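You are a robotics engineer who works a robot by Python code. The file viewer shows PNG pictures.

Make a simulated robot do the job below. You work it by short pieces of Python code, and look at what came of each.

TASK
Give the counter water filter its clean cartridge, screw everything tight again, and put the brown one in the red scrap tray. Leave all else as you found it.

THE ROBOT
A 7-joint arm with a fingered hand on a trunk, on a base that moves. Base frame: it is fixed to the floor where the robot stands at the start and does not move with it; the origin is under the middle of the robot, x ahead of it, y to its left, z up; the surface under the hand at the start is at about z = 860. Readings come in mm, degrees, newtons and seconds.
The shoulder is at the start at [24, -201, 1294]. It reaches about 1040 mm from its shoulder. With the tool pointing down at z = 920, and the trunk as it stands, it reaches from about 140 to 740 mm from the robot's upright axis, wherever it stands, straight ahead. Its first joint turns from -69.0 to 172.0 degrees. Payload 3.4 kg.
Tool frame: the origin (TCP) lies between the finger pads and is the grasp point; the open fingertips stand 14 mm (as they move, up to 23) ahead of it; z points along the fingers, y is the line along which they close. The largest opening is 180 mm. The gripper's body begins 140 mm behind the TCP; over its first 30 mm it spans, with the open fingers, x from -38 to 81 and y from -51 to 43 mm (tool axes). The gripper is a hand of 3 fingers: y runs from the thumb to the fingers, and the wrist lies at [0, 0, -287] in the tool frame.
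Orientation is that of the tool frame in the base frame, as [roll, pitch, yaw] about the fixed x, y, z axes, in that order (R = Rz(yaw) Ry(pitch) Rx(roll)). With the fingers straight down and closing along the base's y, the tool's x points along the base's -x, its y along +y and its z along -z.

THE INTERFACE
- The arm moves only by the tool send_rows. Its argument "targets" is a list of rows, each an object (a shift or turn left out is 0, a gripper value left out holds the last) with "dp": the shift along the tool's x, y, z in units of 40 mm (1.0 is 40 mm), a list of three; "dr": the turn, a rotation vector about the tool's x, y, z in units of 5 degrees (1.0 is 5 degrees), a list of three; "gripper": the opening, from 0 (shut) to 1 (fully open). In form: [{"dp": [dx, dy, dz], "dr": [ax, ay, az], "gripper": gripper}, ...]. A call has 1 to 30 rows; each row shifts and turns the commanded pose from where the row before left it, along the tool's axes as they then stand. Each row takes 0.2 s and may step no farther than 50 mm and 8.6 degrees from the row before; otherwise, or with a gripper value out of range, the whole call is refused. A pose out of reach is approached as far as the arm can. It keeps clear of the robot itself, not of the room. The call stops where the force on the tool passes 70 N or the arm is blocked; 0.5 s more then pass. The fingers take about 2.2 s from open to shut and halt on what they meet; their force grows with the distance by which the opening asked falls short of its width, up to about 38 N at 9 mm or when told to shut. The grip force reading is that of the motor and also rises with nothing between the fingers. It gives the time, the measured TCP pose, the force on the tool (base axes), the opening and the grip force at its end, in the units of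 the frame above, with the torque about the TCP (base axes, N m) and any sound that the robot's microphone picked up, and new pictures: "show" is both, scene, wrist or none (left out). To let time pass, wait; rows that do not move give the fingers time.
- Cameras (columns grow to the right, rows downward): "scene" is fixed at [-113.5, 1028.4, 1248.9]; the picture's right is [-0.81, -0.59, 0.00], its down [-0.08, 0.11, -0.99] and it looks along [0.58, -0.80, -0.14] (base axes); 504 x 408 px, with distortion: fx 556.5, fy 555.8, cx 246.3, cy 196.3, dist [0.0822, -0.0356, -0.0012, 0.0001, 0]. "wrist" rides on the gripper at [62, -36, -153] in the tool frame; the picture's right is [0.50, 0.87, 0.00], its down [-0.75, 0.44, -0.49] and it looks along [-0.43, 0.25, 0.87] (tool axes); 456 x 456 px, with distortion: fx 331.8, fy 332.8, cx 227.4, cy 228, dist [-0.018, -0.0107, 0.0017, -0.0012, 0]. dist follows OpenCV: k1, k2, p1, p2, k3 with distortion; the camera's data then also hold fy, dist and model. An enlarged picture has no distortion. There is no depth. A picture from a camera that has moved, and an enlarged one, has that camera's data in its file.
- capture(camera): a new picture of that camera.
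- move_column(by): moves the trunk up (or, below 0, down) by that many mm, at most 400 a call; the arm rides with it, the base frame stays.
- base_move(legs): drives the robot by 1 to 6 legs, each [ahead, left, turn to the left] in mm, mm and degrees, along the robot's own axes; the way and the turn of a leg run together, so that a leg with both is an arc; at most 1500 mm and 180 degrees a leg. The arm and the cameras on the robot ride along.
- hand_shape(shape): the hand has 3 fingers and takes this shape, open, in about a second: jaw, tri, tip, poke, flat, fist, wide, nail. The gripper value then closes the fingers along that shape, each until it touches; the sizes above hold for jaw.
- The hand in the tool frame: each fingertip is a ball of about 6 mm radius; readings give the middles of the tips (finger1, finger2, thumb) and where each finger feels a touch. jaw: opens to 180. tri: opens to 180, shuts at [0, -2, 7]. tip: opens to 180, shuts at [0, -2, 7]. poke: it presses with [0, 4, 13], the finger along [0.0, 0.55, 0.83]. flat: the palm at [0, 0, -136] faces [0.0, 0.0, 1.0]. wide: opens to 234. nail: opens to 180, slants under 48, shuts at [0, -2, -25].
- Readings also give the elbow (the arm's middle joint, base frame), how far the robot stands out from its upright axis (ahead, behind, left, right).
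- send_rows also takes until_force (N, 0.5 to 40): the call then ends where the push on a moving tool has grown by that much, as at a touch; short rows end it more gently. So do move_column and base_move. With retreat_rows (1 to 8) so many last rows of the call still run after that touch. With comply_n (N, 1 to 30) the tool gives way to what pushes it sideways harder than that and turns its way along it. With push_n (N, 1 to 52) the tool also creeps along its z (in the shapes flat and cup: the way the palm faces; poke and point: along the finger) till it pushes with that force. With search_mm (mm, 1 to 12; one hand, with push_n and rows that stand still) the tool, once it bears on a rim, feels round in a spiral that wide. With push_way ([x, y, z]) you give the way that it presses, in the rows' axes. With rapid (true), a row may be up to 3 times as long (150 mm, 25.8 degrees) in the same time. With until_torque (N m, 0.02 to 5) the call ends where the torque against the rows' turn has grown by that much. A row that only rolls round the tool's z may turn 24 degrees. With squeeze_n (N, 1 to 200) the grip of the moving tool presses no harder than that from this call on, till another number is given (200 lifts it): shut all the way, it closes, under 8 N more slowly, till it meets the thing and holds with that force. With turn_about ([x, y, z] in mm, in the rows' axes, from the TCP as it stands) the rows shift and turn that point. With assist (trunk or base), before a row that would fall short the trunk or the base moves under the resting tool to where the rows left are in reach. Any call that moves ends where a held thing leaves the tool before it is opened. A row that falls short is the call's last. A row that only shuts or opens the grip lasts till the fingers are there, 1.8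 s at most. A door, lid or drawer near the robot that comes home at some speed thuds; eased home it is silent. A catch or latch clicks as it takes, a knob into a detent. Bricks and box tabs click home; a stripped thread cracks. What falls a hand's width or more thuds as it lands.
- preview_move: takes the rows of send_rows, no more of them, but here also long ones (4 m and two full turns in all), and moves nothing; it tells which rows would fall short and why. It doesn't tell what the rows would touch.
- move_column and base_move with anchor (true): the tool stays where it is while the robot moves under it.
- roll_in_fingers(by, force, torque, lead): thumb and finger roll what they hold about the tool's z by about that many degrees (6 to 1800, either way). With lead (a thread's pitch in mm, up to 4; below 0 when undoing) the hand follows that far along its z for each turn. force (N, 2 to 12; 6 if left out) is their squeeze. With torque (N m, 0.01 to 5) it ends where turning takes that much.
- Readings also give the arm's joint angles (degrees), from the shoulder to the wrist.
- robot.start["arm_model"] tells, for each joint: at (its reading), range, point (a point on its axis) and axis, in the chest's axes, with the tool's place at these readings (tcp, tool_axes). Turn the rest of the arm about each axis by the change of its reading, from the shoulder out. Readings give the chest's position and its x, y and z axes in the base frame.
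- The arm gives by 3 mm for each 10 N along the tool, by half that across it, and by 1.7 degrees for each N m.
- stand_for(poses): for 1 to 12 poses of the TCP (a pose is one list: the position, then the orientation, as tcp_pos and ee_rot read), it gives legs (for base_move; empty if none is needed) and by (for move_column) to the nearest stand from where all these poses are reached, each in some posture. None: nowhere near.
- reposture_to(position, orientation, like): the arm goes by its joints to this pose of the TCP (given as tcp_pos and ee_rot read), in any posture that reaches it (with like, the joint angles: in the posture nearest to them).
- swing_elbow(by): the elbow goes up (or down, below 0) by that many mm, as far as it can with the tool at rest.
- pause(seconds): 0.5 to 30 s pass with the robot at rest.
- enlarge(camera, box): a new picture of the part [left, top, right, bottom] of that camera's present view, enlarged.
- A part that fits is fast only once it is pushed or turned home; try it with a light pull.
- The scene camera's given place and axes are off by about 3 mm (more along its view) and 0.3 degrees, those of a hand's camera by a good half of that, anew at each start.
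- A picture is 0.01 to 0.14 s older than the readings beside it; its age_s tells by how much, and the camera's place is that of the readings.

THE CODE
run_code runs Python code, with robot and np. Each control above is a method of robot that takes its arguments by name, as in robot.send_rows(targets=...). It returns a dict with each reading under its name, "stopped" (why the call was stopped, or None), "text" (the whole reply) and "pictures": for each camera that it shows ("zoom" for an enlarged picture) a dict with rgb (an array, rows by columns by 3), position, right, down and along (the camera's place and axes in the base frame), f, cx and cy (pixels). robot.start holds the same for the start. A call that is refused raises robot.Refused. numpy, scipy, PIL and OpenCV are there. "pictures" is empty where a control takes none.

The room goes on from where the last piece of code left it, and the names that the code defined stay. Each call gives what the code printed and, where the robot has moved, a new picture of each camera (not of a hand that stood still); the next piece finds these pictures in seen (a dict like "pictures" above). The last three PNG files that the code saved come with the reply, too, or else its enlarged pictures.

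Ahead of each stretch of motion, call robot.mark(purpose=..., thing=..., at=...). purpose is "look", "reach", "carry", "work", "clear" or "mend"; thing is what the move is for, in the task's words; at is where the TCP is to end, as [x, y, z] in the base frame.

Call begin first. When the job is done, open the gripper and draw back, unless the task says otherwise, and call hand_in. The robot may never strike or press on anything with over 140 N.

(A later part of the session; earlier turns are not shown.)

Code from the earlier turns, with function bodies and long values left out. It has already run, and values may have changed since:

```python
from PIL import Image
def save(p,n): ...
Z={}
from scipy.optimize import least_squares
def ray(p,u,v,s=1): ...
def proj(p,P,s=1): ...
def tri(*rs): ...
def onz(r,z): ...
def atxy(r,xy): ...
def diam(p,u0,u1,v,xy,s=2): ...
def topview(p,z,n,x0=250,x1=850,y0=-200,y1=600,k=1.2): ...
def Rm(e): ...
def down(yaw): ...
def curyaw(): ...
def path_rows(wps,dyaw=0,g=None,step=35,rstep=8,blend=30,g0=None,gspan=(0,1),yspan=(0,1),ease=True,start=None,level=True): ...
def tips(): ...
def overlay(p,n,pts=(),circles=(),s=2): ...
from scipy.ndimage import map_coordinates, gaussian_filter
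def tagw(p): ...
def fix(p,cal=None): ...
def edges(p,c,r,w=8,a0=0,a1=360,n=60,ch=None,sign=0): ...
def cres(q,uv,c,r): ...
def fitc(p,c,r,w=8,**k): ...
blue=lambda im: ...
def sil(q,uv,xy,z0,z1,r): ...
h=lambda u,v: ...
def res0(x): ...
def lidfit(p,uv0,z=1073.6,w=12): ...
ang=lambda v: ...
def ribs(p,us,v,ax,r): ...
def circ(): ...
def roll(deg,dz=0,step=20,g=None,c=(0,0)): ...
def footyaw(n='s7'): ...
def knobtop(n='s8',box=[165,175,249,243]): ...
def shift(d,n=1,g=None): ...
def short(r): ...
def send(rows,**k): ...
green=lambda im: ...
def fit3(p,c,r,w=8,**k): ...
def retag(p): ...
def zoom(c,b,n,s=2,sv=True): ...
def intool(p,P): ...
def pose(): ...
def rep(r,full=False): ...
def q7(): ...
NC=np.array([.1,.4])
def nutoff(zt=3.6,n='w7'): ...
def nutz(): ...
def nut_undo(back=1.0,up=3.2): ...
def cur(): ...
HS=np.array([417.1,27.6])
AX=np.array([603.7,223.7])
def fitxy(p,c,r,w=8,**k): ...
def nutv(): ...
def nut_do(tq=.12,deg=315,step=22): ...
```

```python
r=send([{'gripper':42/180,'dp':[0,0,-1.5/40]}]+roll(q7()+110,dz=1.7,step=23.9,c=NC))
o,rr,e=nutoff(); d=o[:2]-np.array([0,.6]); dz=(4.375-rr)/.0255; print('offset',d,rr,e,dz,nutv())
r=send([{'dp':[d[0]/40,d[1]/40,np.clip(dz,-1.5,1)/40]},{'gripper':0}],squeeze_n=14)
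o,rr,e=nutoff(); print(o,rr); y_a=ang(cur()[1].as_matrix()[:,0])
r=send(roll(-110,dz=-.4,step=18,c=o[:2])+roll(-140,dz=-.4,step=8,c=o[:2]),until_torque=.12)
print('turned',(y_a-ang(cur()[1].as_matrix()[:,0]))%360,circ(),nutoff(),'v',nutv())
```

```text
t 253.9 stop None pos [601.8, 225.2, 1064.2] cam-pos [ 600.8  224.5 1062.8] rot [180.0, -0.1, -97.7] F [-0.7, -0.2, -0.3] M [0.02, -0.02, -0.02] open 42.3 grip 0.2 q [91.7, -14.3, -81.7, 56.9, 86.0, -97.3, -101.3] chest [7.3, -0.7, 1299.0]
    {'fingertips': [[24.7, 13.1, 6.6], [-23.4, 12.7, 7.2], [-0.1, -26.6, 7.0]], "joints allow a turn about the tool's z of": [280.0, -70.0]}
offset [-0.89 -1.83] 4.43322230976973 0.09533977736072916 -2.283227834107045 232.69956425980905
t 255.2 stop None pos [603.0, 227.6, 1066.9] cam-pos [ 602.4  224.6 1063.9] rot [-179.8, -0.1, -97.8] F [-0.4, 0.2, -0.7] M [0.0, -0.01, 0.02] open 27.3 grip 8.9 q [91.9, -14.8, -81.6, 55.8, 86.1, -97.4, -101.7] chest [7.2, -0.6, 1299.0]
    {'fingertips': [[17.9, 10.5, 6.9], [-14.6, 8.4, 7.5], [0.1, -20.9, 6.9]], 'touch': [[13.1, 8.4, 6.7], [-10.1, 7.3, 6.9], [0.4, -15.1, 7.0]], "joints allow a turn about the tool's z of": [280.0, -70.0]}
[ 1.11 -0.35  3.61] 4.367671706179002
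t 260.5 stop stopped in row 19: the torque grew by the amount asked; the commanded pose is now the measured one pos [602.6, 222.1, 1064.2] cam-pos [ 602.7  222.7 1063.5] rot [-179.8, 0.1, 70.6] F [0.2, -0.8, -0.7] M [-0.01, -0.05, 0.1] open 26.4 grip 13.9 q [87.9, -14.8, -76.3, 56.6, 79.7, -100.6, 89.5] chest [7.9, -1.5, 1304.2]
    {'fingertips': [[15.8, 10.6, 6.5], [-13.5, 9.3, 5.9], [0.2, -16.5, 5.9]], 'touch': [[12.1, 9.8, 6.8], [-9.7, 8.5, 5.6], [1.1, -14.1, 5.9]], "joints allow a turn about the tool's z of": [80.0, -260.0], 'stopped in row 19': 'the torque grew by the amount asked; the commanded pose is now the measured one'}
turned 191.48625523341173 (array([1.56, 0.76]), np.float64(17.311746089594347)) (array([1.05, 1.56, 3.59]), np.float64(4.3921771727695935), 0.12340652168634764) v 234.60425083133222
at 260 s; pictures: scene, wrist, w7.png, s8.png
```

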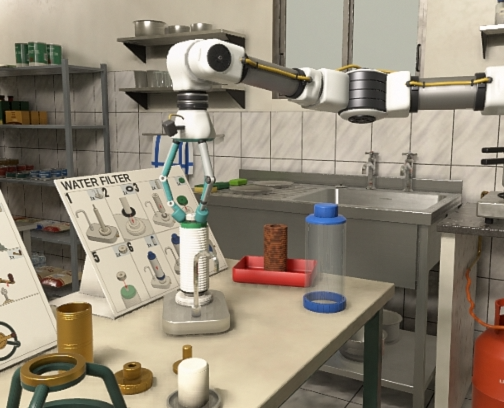

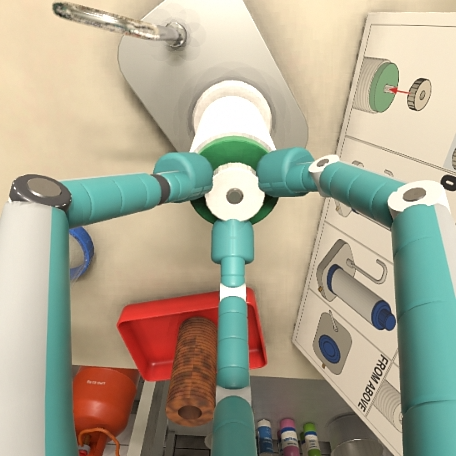

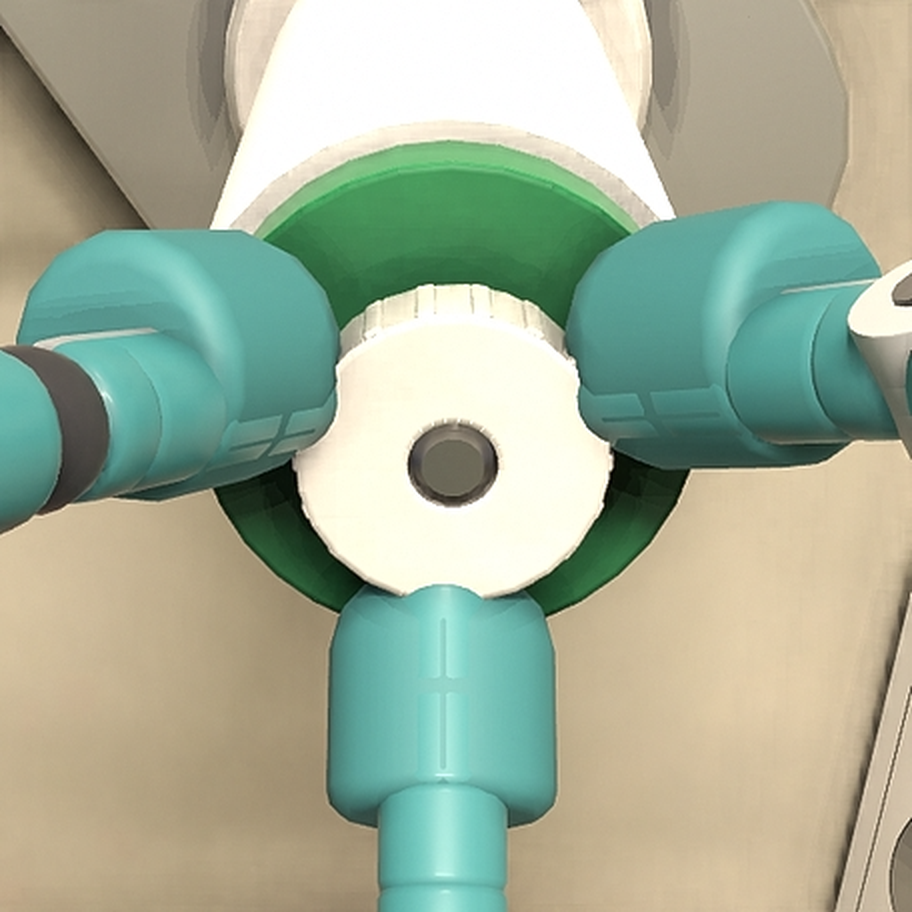

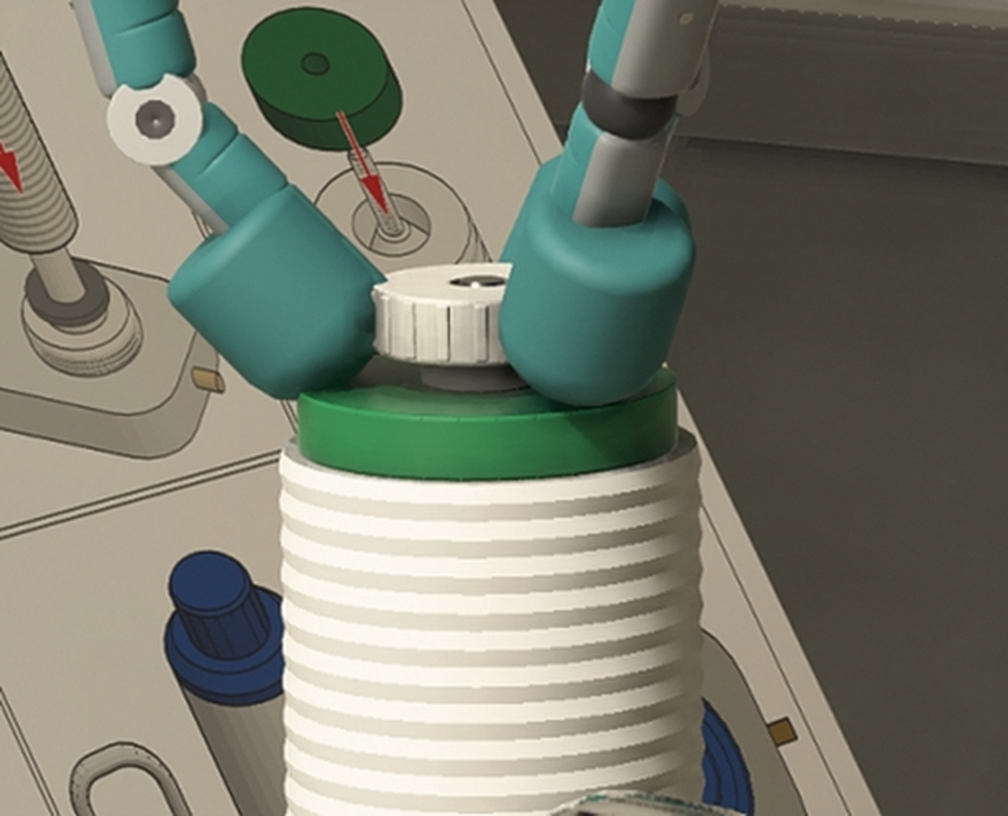

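```python
Z['nA']=zoom('scene',[178,208,210,234],'nA')
for i in range(3):
    r=send(roll(-5,step=2.5,c=(.8,1.0))+[{},{}],until_torque=.14)
    if r['moment'][2]>.19 or r['stopped']: break
Z['nB']=zoom('scene',[178,208,210,234],'nB'); print(nutoff())
```

```text
t 262.0 stop None pos [602.6, 222.2, 1064.2] cam-pos [ 603.4  222.4 1064.2] rot [-179.7, 0.0, 66.1] F [-1.1, -2.4, -0.9] M [-0.04, -0.02, 0.13] open 26.4 grip 13.8 q [87.7, -14.9, -75.9, 56.5, 79.3, -100.7, 94.0] chest [7.6, -1.4, 1304.2]
    {'mean force': [0.13, -1.57, 0.06], 'fingertips': [[16.8, 10.1, 6.9], [-13.5, 9.3, 5.9], [0.2, -16.5, 5.9]], 'touch': [[14.2, 9.1, 7.6], [-10.1, 8.4, 5.9], [0.8, -13.6, 6.4]], "joints allow a turn about the tool's z of": [80.0, -260.0]}
t 262.9 stop None pos [602.5, 222.4, 1064.2] cam-pos [ 602.3  222.6 1064. ] rot [-179.8, 0.3, 61.0] F [-2.1, -2.7, -0.5] M [0.01, -0.04, 0.18] open 26.6 grip 13.9 q [87.5, -15.1, -75.6, 56.2, 78.9, -101.0, 98.8] chest [7.6, -1.8, 1304.2]
    {'mean force': [-1.05, -2.1, -0.06], 'fingertips': [[16.8, 10.1, 6.9], [-13.5, 9.3, 5.9], [0.2, -16.5, 5.9]], 'touch': [[12.5, 8.9, 7.3], [-9.3, 7.6, 6.4], [1.0, -14.0, 5.9]], "joints allow a turn about the tool's z of": [70.0, -270.0]}
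t 263.8 stop None pos [602.4, 222.6, 1064.2] cam-pos [ 601.7  223.9 1063.5] rot [-179.7, 0.2, 55.9] F [-0.5, -2.9, 0.0] M [0.02, -0.03, 0.21] open 26.3 grip 14.5 q [87.3, -15.3, -75.1, 56.0, 78.5, -101.3, 103.8] chest [7.5, -1.7, 1304.2]
    {'mean force': [-0.78, -2.64, -0.2], 'fingertips': [[15.3, 11.3, 7.2], [-12.5, 8.9, 6.5], [0.2, -16.5, 5.9]], 'touch': [[13.0, 9.1, 6.6], [-10.4, 7.1, 6.9], [1.6, -14.4, 5.9]], "joints allow a turn about the tool's z of": [70.0, -270.0]}
(array([0.86, 1.48, 3.59]), np.float64(4.408129464317298), 0.13299322673982927)
at 264 s; pictures: scene, wrist, nA.png, nB.png, w7.png
```

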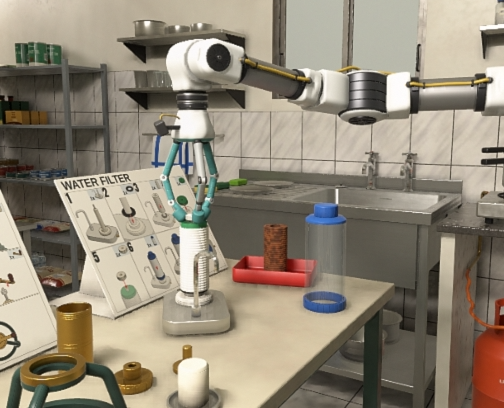

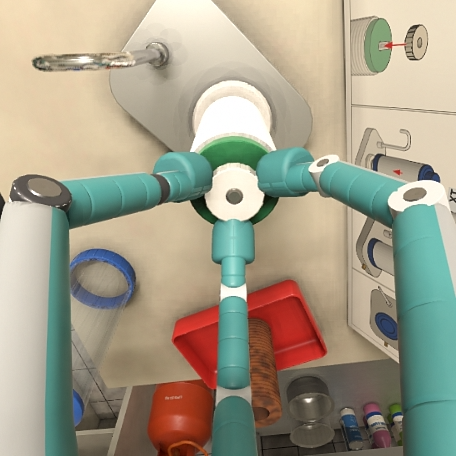

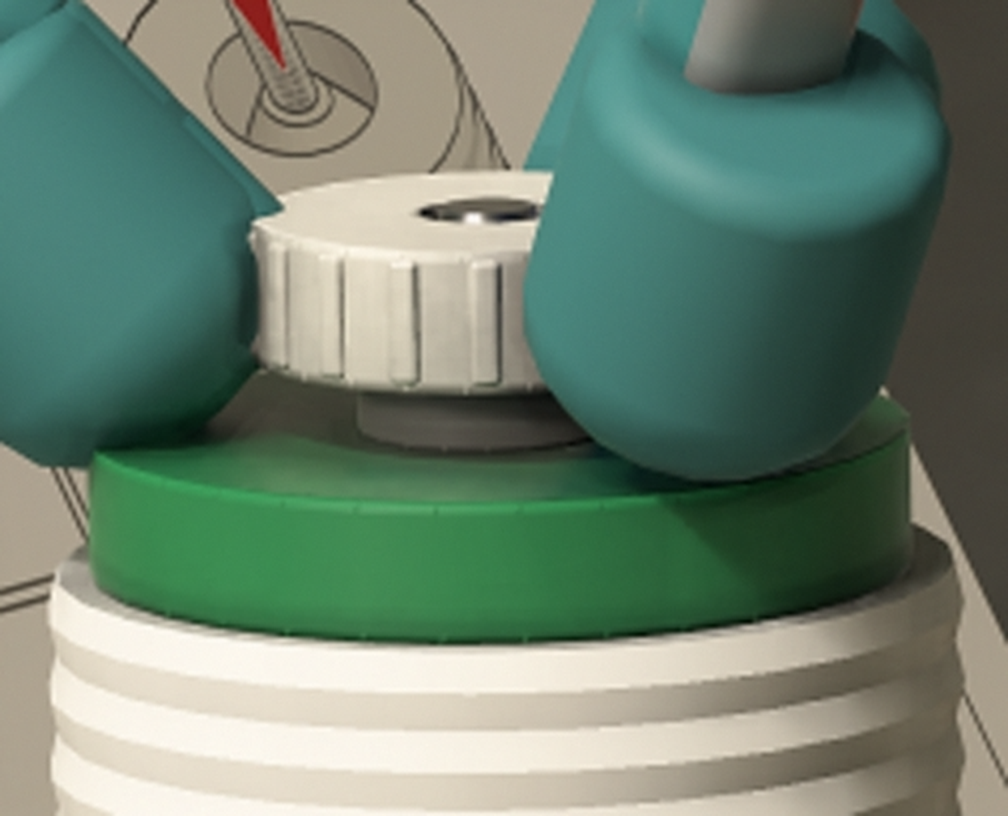

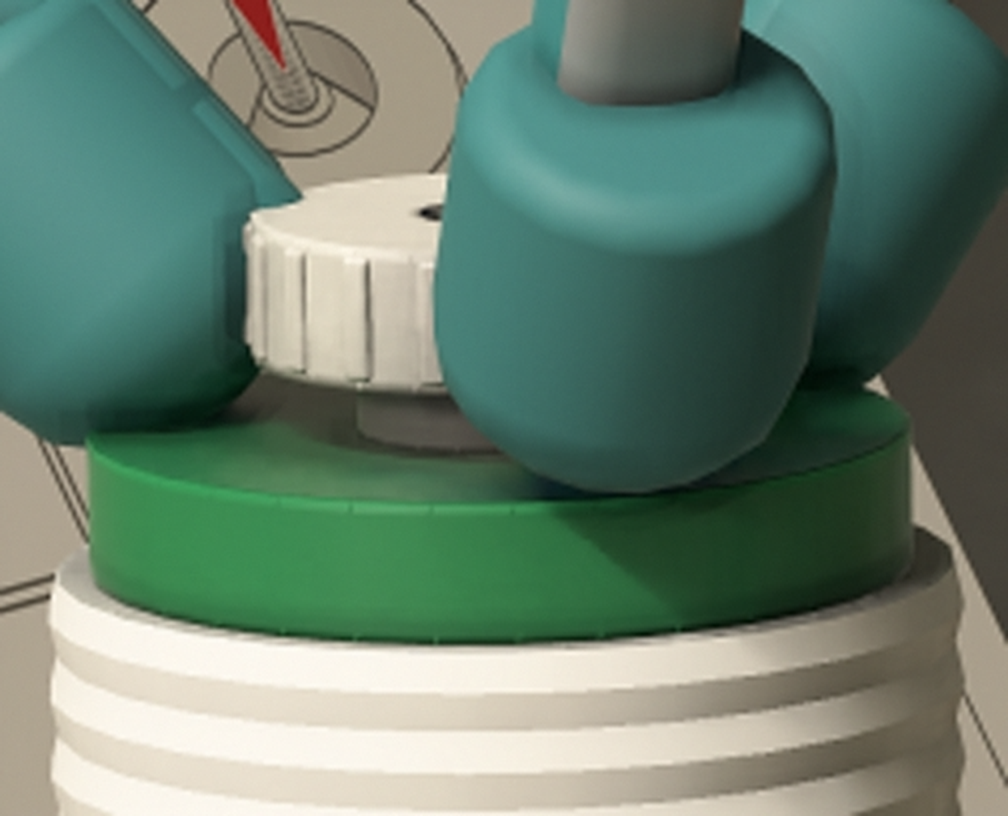

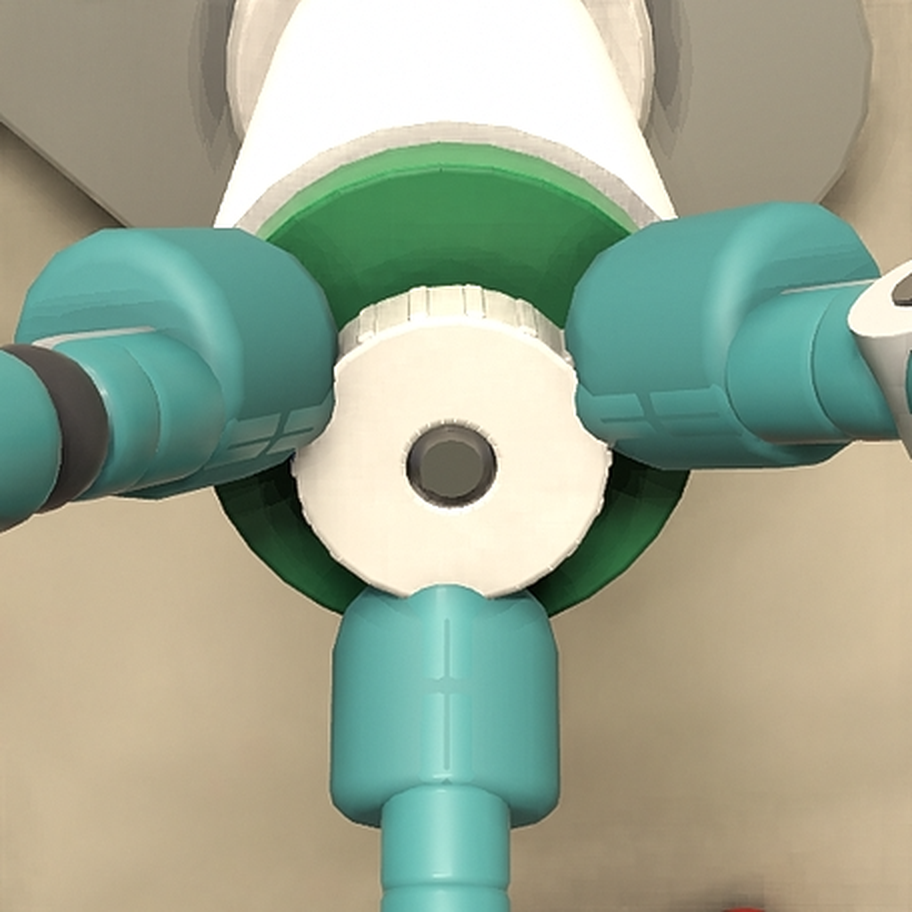

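```python
p=zoom('scene',[160,195,230,252],'s8')
def edge(I,u0,u1,v0,v1,sign=1,f=lambda x:x.mean(2)):
    g=f(np.asarray(I['rgb']).astype(float))[v0:v1,u0:u1]; out=[]
    for k in range(g.shape[1]):
        d=sign*np.gradient(gaussian_filter(g[:,k],1.0)); i=1+np.argmax(d[1:-1]); a,b,c=d[i-1:i+2]; out.append(v0+i+.5*(a-c)/(a-2*b+c))
    return round(float(np.median(out)),2)
def meas(I): return dict(nuttop=edge(I,206,226,126,140),nutbot=edge(I,212,226,175,188,-1),spout=edge(I,305,325,388,403),gtop=edge(I,205,222,200,212,1,green),gbot=edge(I,225,255,232,246,-1,green))
for n in('nut0','s8','white0'): print(n,meas(Z[n]))
a=np.asarray(Z['nut0']['rgb']);b=np.asarray(p['rgb'])
Image.fromarray(np.concatenate([a[120:250,170:230],b[120:250,170:230]],1).astype(np.uint8)).resize((840,910),Image.BICUBIC).save('cmp.png')
zoom('scene',[150,265,255,350],'s7')
```

```text
nut0 {'nuttop': 132.68, 'nutbot': 181.42, 'spout': 396.34, 'gtop': 207.04, 'gbot': 240.6}
s8 {'nuttop': 132.62, 'nutbot': 181.18, 'spout': 394.51, 'gtop': 206.98, 'gbot': 239.63}
white0 {'nuttop': 136.18, 'nutbot': 182.38, 'spout': 394.56, 'gtop': 203.43, 'gbot': 237.55}
at 264 s; pictures: s8.png, cmp.png, s7.png
```

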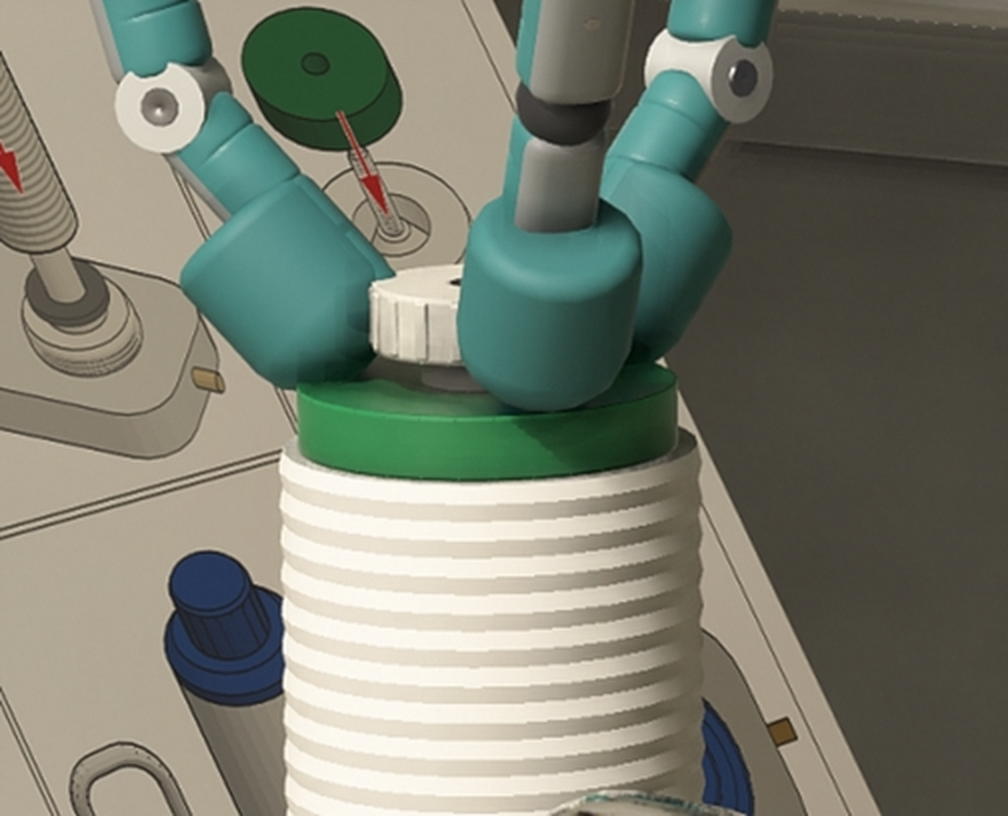

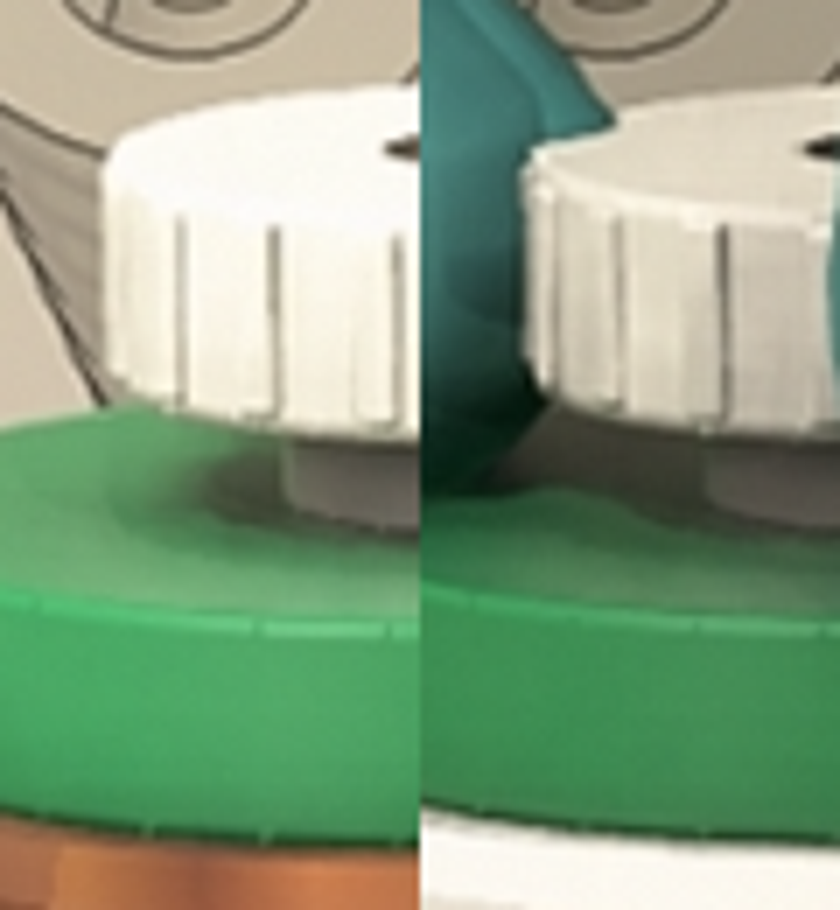

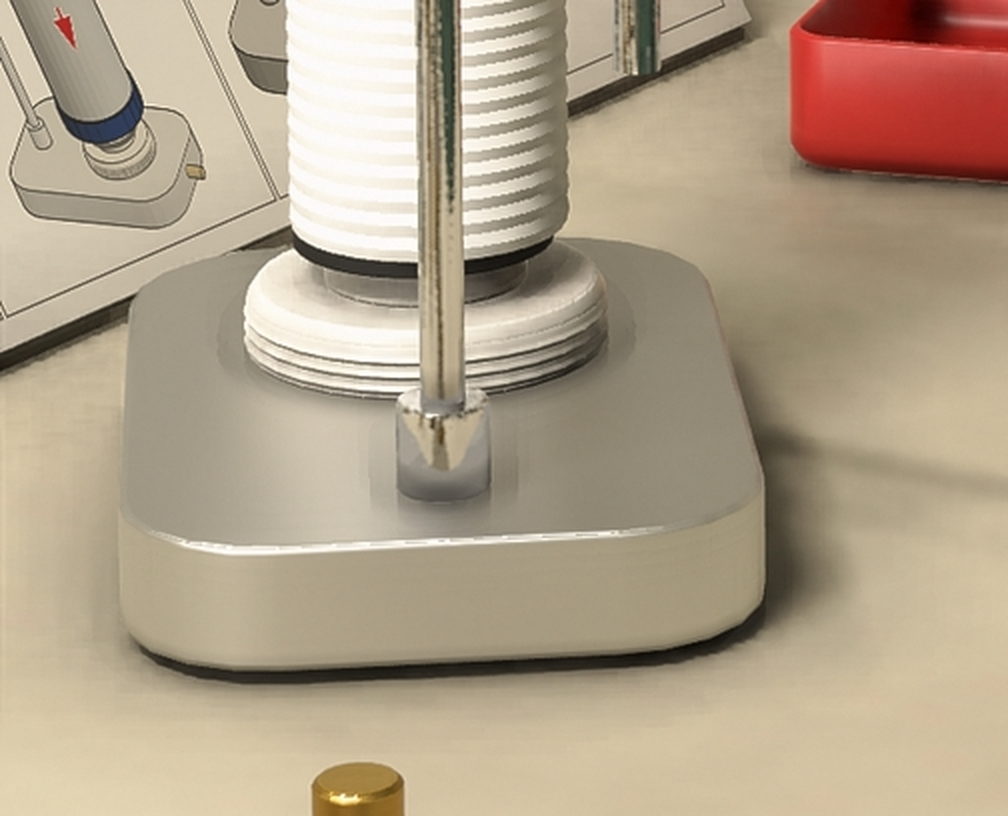

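```python
for i in range(2):
    r=send(roll(-4.5,step=2.3,c=(.8,1.0))+[{},{}],until_torque=.14)
    if r['moment'][2]>.29 or r['stopped']: break
Z['nC']=zoom('scene',[178,208,210,234],'nC'); print(nutoff(),meas(zoom('scene',[160,195,230,252],'s8',sv=False)))
```

```text
t 264.7 stop None pos [601.8, 223.0, 1063.2] cam-pos [ 601.8  223.8 1063.9] rot [-180.0, 0.2, 51.4] F [-3.0, -1.7, 0.8] M [-0.01, 0.0, 0.18] open 26.1 grip 13.6 q [87.2, -15.5, -74.9, 55.8, 78.0, -101.5, 108.2] chest [7.4, -1.4, 1304.6]
    {'mean force': [-1.63, -1.9, 0.1], 'fingertips': [[15.3, 11.3, 7.2], [-12.5, 8.9, 6.5], [0.2, -16.5, 5.9]], 'touch': [[13.7, 9.1, 7.0], [-10.2, 8.3, 7.5], [0.4, -14.2, 6.3]], "joints allow a turn about the tool's z of": [60.0, -280.0]}
t 265.6 stop None pos [601.8, 223.1, 1063.2] cam-pos [ 601.7  222.9 1064.5] rot [-179.6, 0.3, 46.9] F [-2.6, -2.0, -0.8] M [0.01, 0.0, 0.22] open 26.1 grip 13.9 q [86.9, -15.5, -74.4, 55.6, 77.6, -101.7, 112.4] chest [7.3, -1.3, 1304.6]
    {'mean force': [-2.55, -1.91, 0.09], 'fingertips': [[15.3, 11.3, 7.2], [-12.5, 8.9, 6.5], [0.2, -16.5, 5.9]], 'touch': [[13.1, 9.0, 7.3], [-9.1, 8.1, 6.8], [0.4, -13.9, 6.5]], "joints allow a turn about the tool's z of": [60.0, -280.0]}
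(array([0.81, 1.21, 3.59]), np.float64(4.410521590987213), 0.10210797434931512) {'nuttop': 133.31, 'nutbot': 183.48, 'spout': 400.16, 'gtop': 207.02, 'gbot': 239.71}
at 266 s; pictures: scene, wrist, nC.png, w7.png
```

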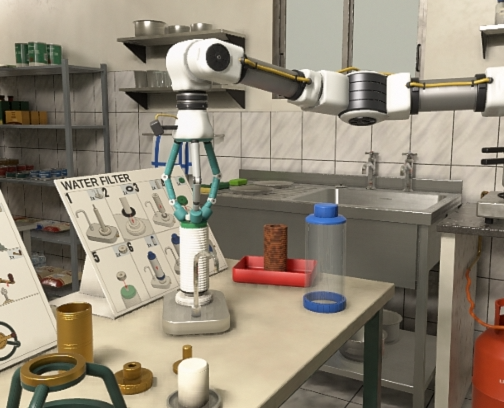

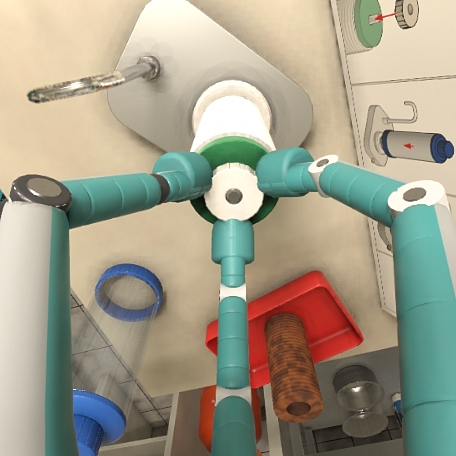

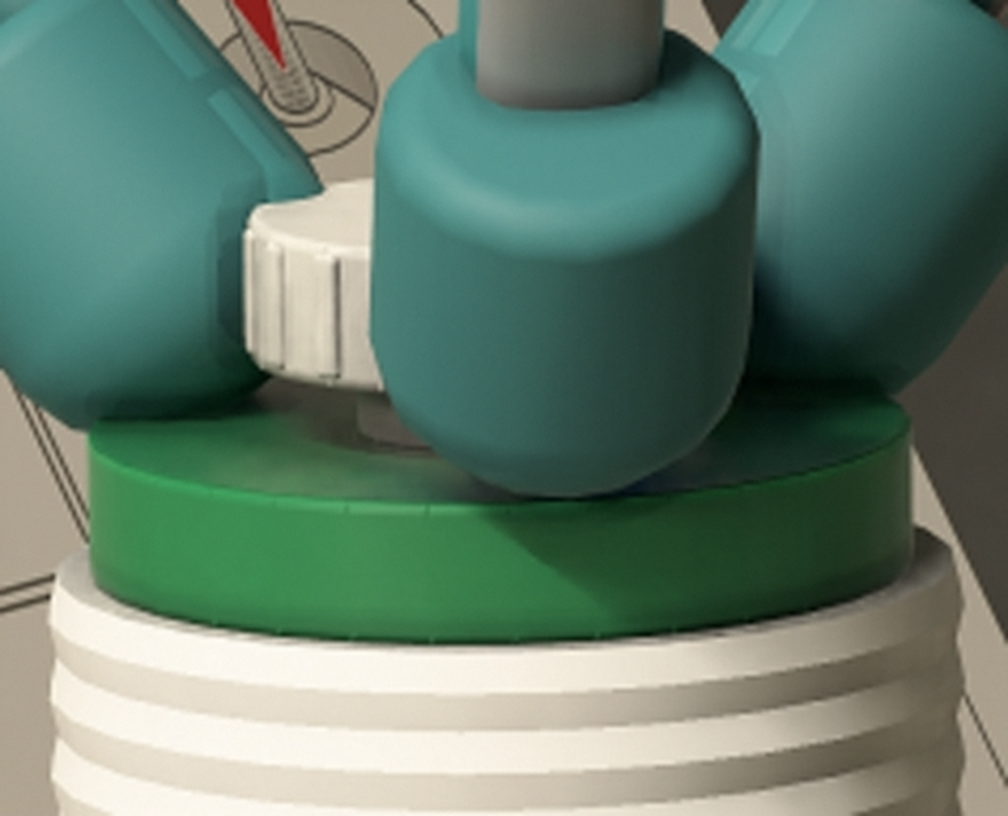

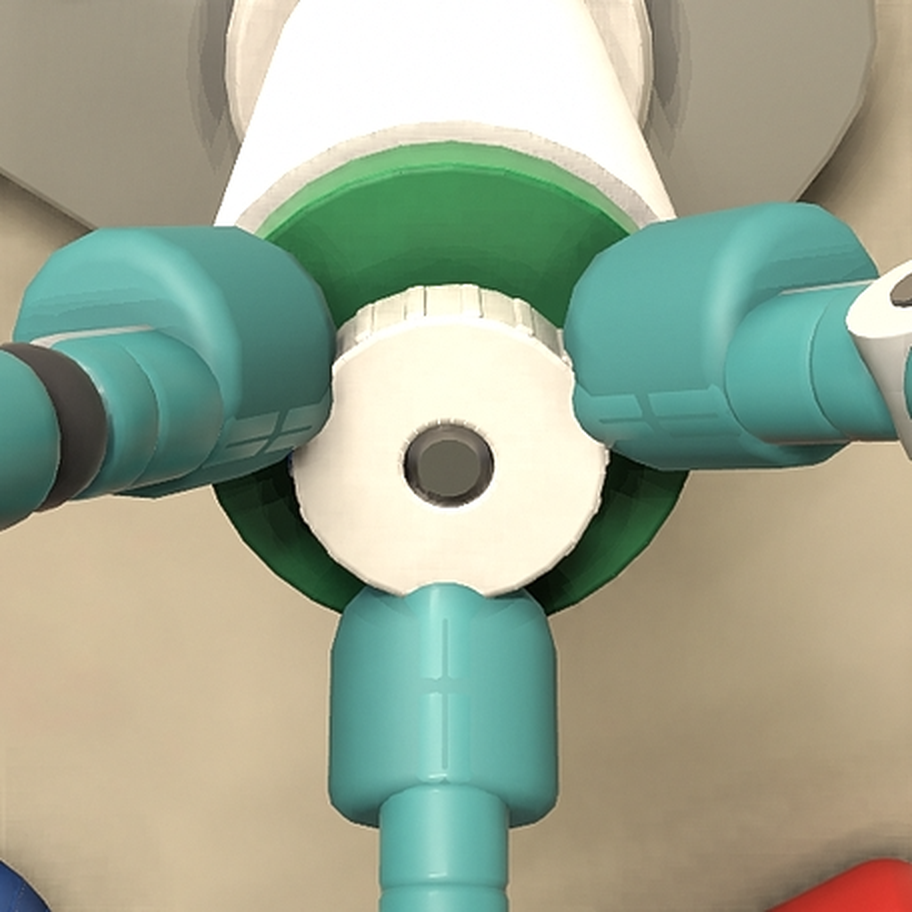

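```python
robot.mark(purpose='clear',thing='nut',at=[603,224,1110])
r=send([{'gripper':50/180}])
robot.mark(purpose='reach',thing='filter housing',at=[*HS,1039])
p_,R_=cur(); y0=ang(R_.as_matrix()[:,0]); yt=190; T=HS-down(yt).apply([0,1.0,0])[:2]
r=send(path_rows([[p_[0],p_[1],1120],[*T,1135],[*T,1039]],dyaw=yt-y0,g=108,g0=50,gspan=(.08,.5),step=36,blend=32,yspan=(.08,.9)))
p=zoom('wrist',[130,120,340,330],'w7');zoom('scene',[275,175,375,256],'s8');zoom('scene',[160,195,230,252],'s9')
print(meas(Z['nut0']),meas(Z['s9']))
def meas2(I): return dict(nuttop=edge(I,215,270,126,140),nutbot=edge(I,220,260,175,188,-1),neck=edge(I,225,255,190,200,1,green))
print(meas2(Z['nut0']),meas2(Z['s9']))
```

```text
t 266.9 stop None pos [604.0, 223.0, 1064.0] cam-pos [ 604.1  223.2 1063.3] rot [-179.8, 0.3, 46.7] F [0.3, -0.4, -0.4] M [-0.03, 0.0, -0.02] open 49.8 grip 0.1 q [87.0, -15.6, -74.4, 55.5, 77.6, -101.7, 112.7] chest [9.0, -0.3, 1304.6]
    {'mean force': [-1.11, -0.82, 0.02], 'fingertips': [[27.0, 15.8, 6.5], [-26.9, 15.9, 7.1], [-0.3, -32.4, 7.0]], "joints allow a turn about the tool's z of": [60.0, -280.0]}
t 272.0 stop None pos [415.8, 26.3, 1038.9] cam-pos [ 413.5   25.9 1038.1] rot [179.9, 0.1, -170.1] F [0.0, 0.9, -0.2] M [0.04, 0.02, 0.0] open 107.9 grip 0.0 q [88.9, 25.1, -83.0, 126.7, 92.1, -96.1, 1.7] chest [7.8, -4.1, 1297.4]
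    {'fingertips': [[52.4, 30.0, 6.6], [-52.7, 29.9, 7.2], [-0.1, -59.8, 7.7]], "joints allow a turn about the tool's z of": [170.0, -170.0]}
{'nuttop': 132.68, 'nutbot': 181.42, 'spout': 396.34, 'gtop': 207.04, 'gbot': 240.6} {'nuttop': 132.74, 'nutbot': 181.69, 'spout': 394.81, 'gtop': 206.83, 'gbot': 239.62}
{'nuttop': 131.71, 'nutbot': 181.88, 'neck': 197.21} {'nuttop': 131.77, 'nutbot': 181.84, 'neck': 197.22}
at 272 s; pictures: scene, wrist, w7.png, s8.png, s9.png
```

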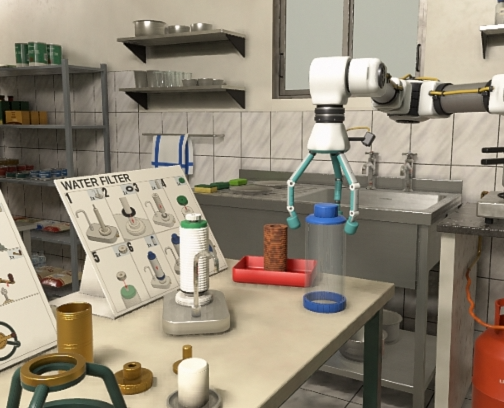

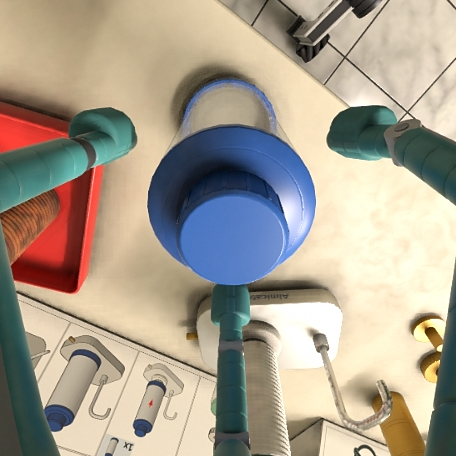

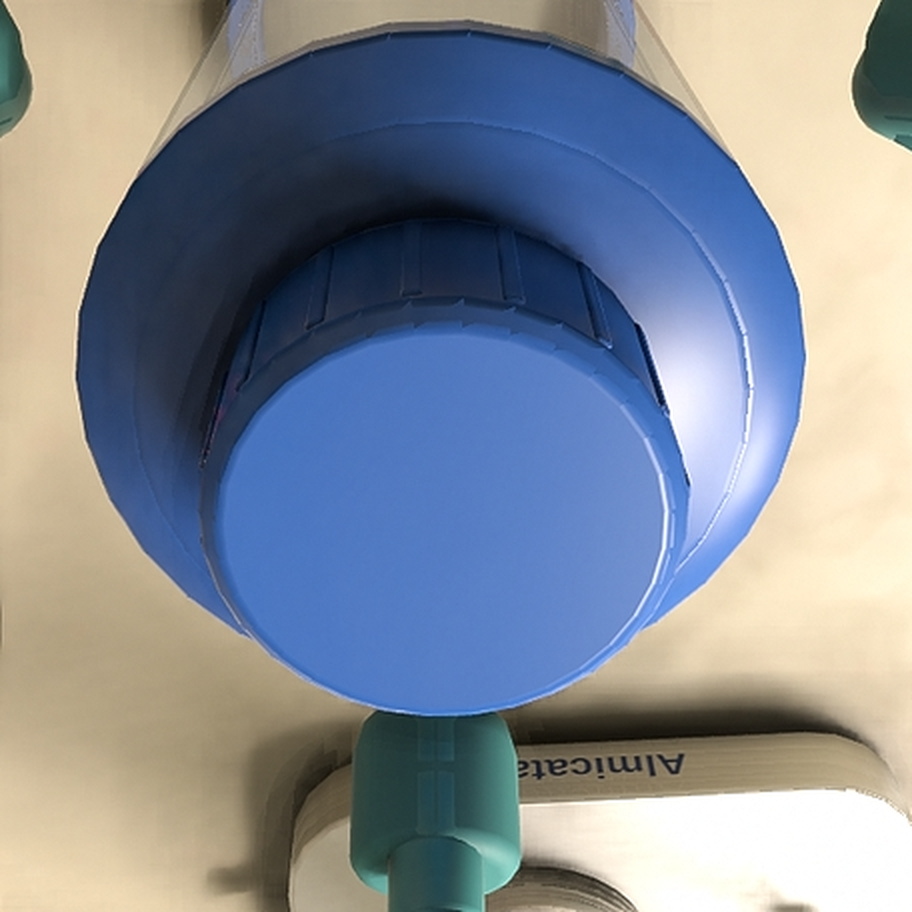

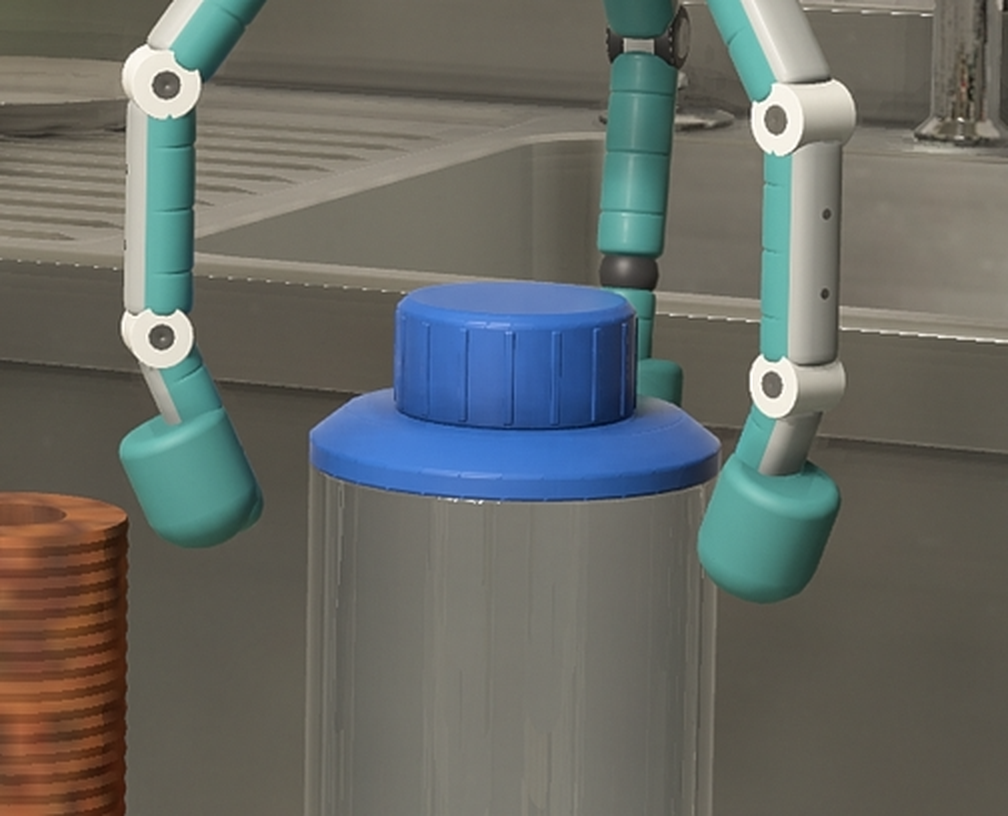

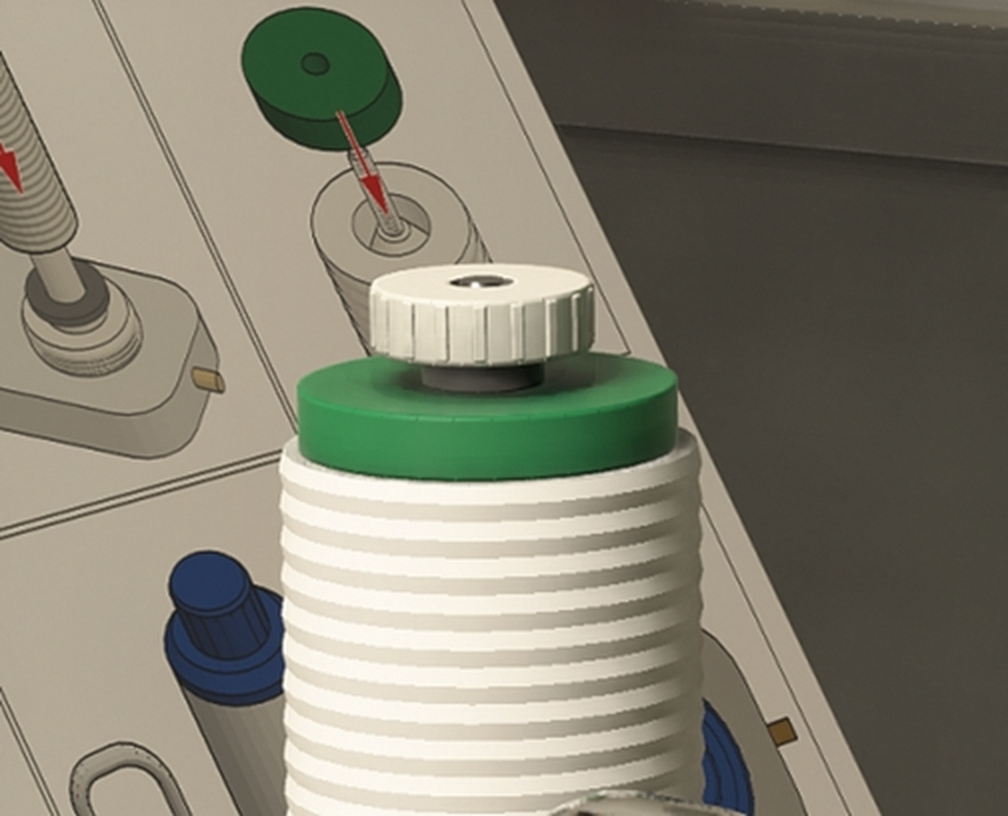

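```python
def lidtool(p,zt=-8.0):
    """lid centre in the tool frame; zt: tool z of the lid rim's upper edge"""
    q=fix(p); R=p['tR']; y=ang(R.as_matrix()[:,0])+30
    c0=p['tp']+R.apply([0,1,zt]); 
    for w in(22,8):
        uv=edges(p,c0,41.3,w,a0=y-125,a1=y+125,ch=blue,sign=-1)
        s=least_squares(lambda x:sil(q,uv,x,x[2]-4.4,x[2],41.22),c0,loss='cauchy',f_scale=.5); c0=s.x
    return intool(p,c0),np.median(abs(s.fun))
o,e=lidtool(Z['w7']); print(o,e); overlay(fix(Z['w7']),'w7',[],[(Z['w7']['tp']+Z['w7']['tR'].apply(o),41.22)])
```

```text
[-3.48  2.35 -5.94] 0.708081660764257
at 272 s; pictures: w7.png
```

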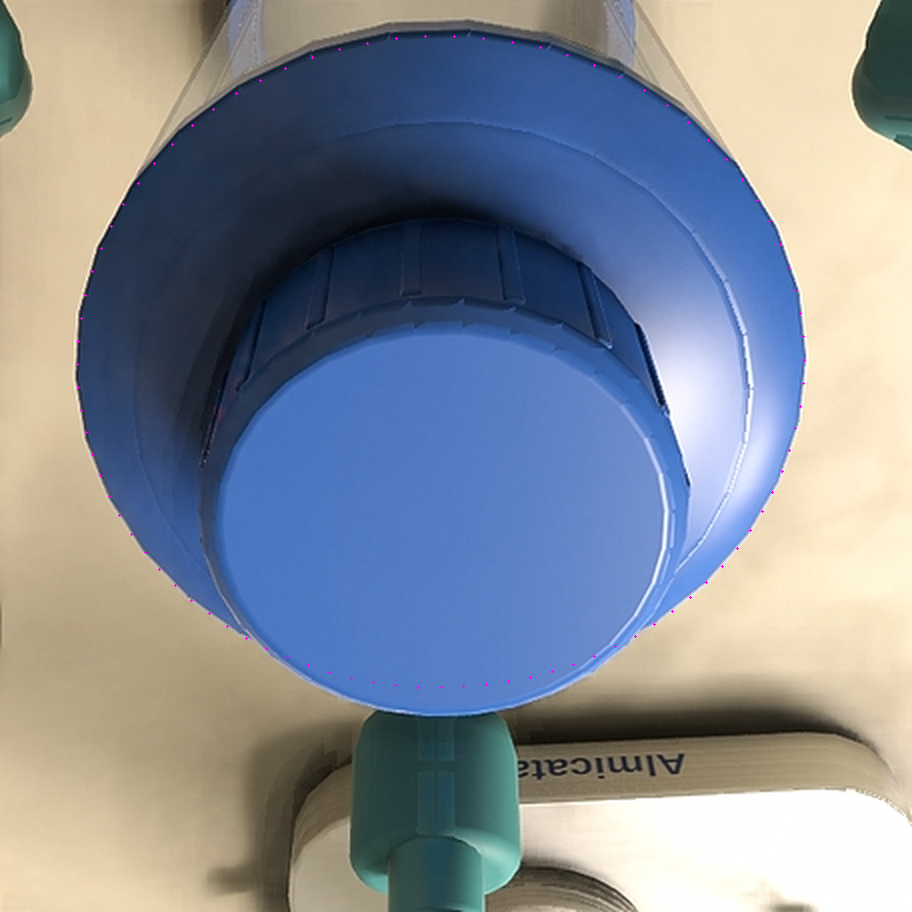

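```python
r=send([{'dp':[-2.7/40,.9/40,0]},{'gripper':0}],squeeze_n=16); GC,rr=circ(); print(GC,rr)
robot.mark(purpose='carry',thing='filter housing (over the cartridge)',at=[*AX,1074])
p_,R_=cur(); y0=ang(R_.as_matrix()[:,0]); yt=-85; T=AX-down(yt).apply([*GC,0])[:2]
rows=path_rows([[p_[0],p_[1],1150],[p_[0]+60,p_[1]+63,1260],[*T,1254]],dyaw=(yt-y0)%360,step=34,blend=55,yspan=(.08,.95))
print(len(rows),robot.preview_move(targets=rows)['text'])
if abs(rr-43.5)<1.5: r=send(rows,assist='trunk')
print(circ());zoom('scene',[125,85,275,235],'s8');zoom('wrist',[130,50,340,260],'w7')
```

```text
t 273.9 stop None pos [418.8, 27.2, 1039.1] cam-pos [ 417.2   26.5 1038.9] rot [179.8, 0.1, -170.2] F [-0.3, -0.2, 0.3] M [0.08, 0.03, -0.03] open 74.1 grip 15.9 q [88.9, 25.0, -83.1, 126.3, 92.0, -96.0, 1.4] chest [7.9, -4.1, 1297.3]
    {'fingertips': [[38.4, 22.9, 7.0], [-37.6, 23.3, 6.9], [-0.1, -41.8, 6.9]], 'touch': [[34.9, 20.7, 6.8], [-35.1, 21.7, 6.8], [0.1, -38.1, 7.0]], "joints allow a turn about the tool's z of": [170.0, -170.0]}
[0.29 1.77] 43.57577951456826
14 would fall short: row 14 (row 14: joint 2 at its end (1 is at the shoulder); short by 11.0 mm and 0.0 degrees; the last pose is in reach with the trunk moved by 50.0 mm; with assist the robot looks for a place from which the rows are in reach)
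fingertips at the last pose, as now bent (base frame): [[585.0, 186.0, 1247.0], [579.0, 262.0, 1247.0], [647.0, 230.0, 1247.0]]
t 280.2 stop None pos [605.5, 226.3, 1254.5] cam-pos [ 605.3  225.  1254.4] rot [-179.8, -0.3, -85.0] F [0.2, 0.5, -2.9] M [0.02, 0.03, 0.0] open 73.7 grip 15.9 q [108.6, -21.5, -83.7, 38.0, 100.7, -103.0, -123.3] chest [5.8, 1.0, 1346.3]
    {'fingertips': [[38.4, 22.9, 7.0], [-37.6, 23.3, 6.9], [-0.1, -41.8, 6.9]], 'touch': [[34.5, 21.2, 6.6], [-34.8, 21.8, 6.5], [-0.7, -39.4, 7.2]], "joints allow a turn about the tool's z of": [300.0, -40.0], 'moved under the tool (ahead, left, up)': [0.0, 0.0, 50.0]}
(array([0.29, 1.77]), np.float64(43.57577951456826))
at 280 s; pictures: scene, wrist, s8.png, w7.png
```

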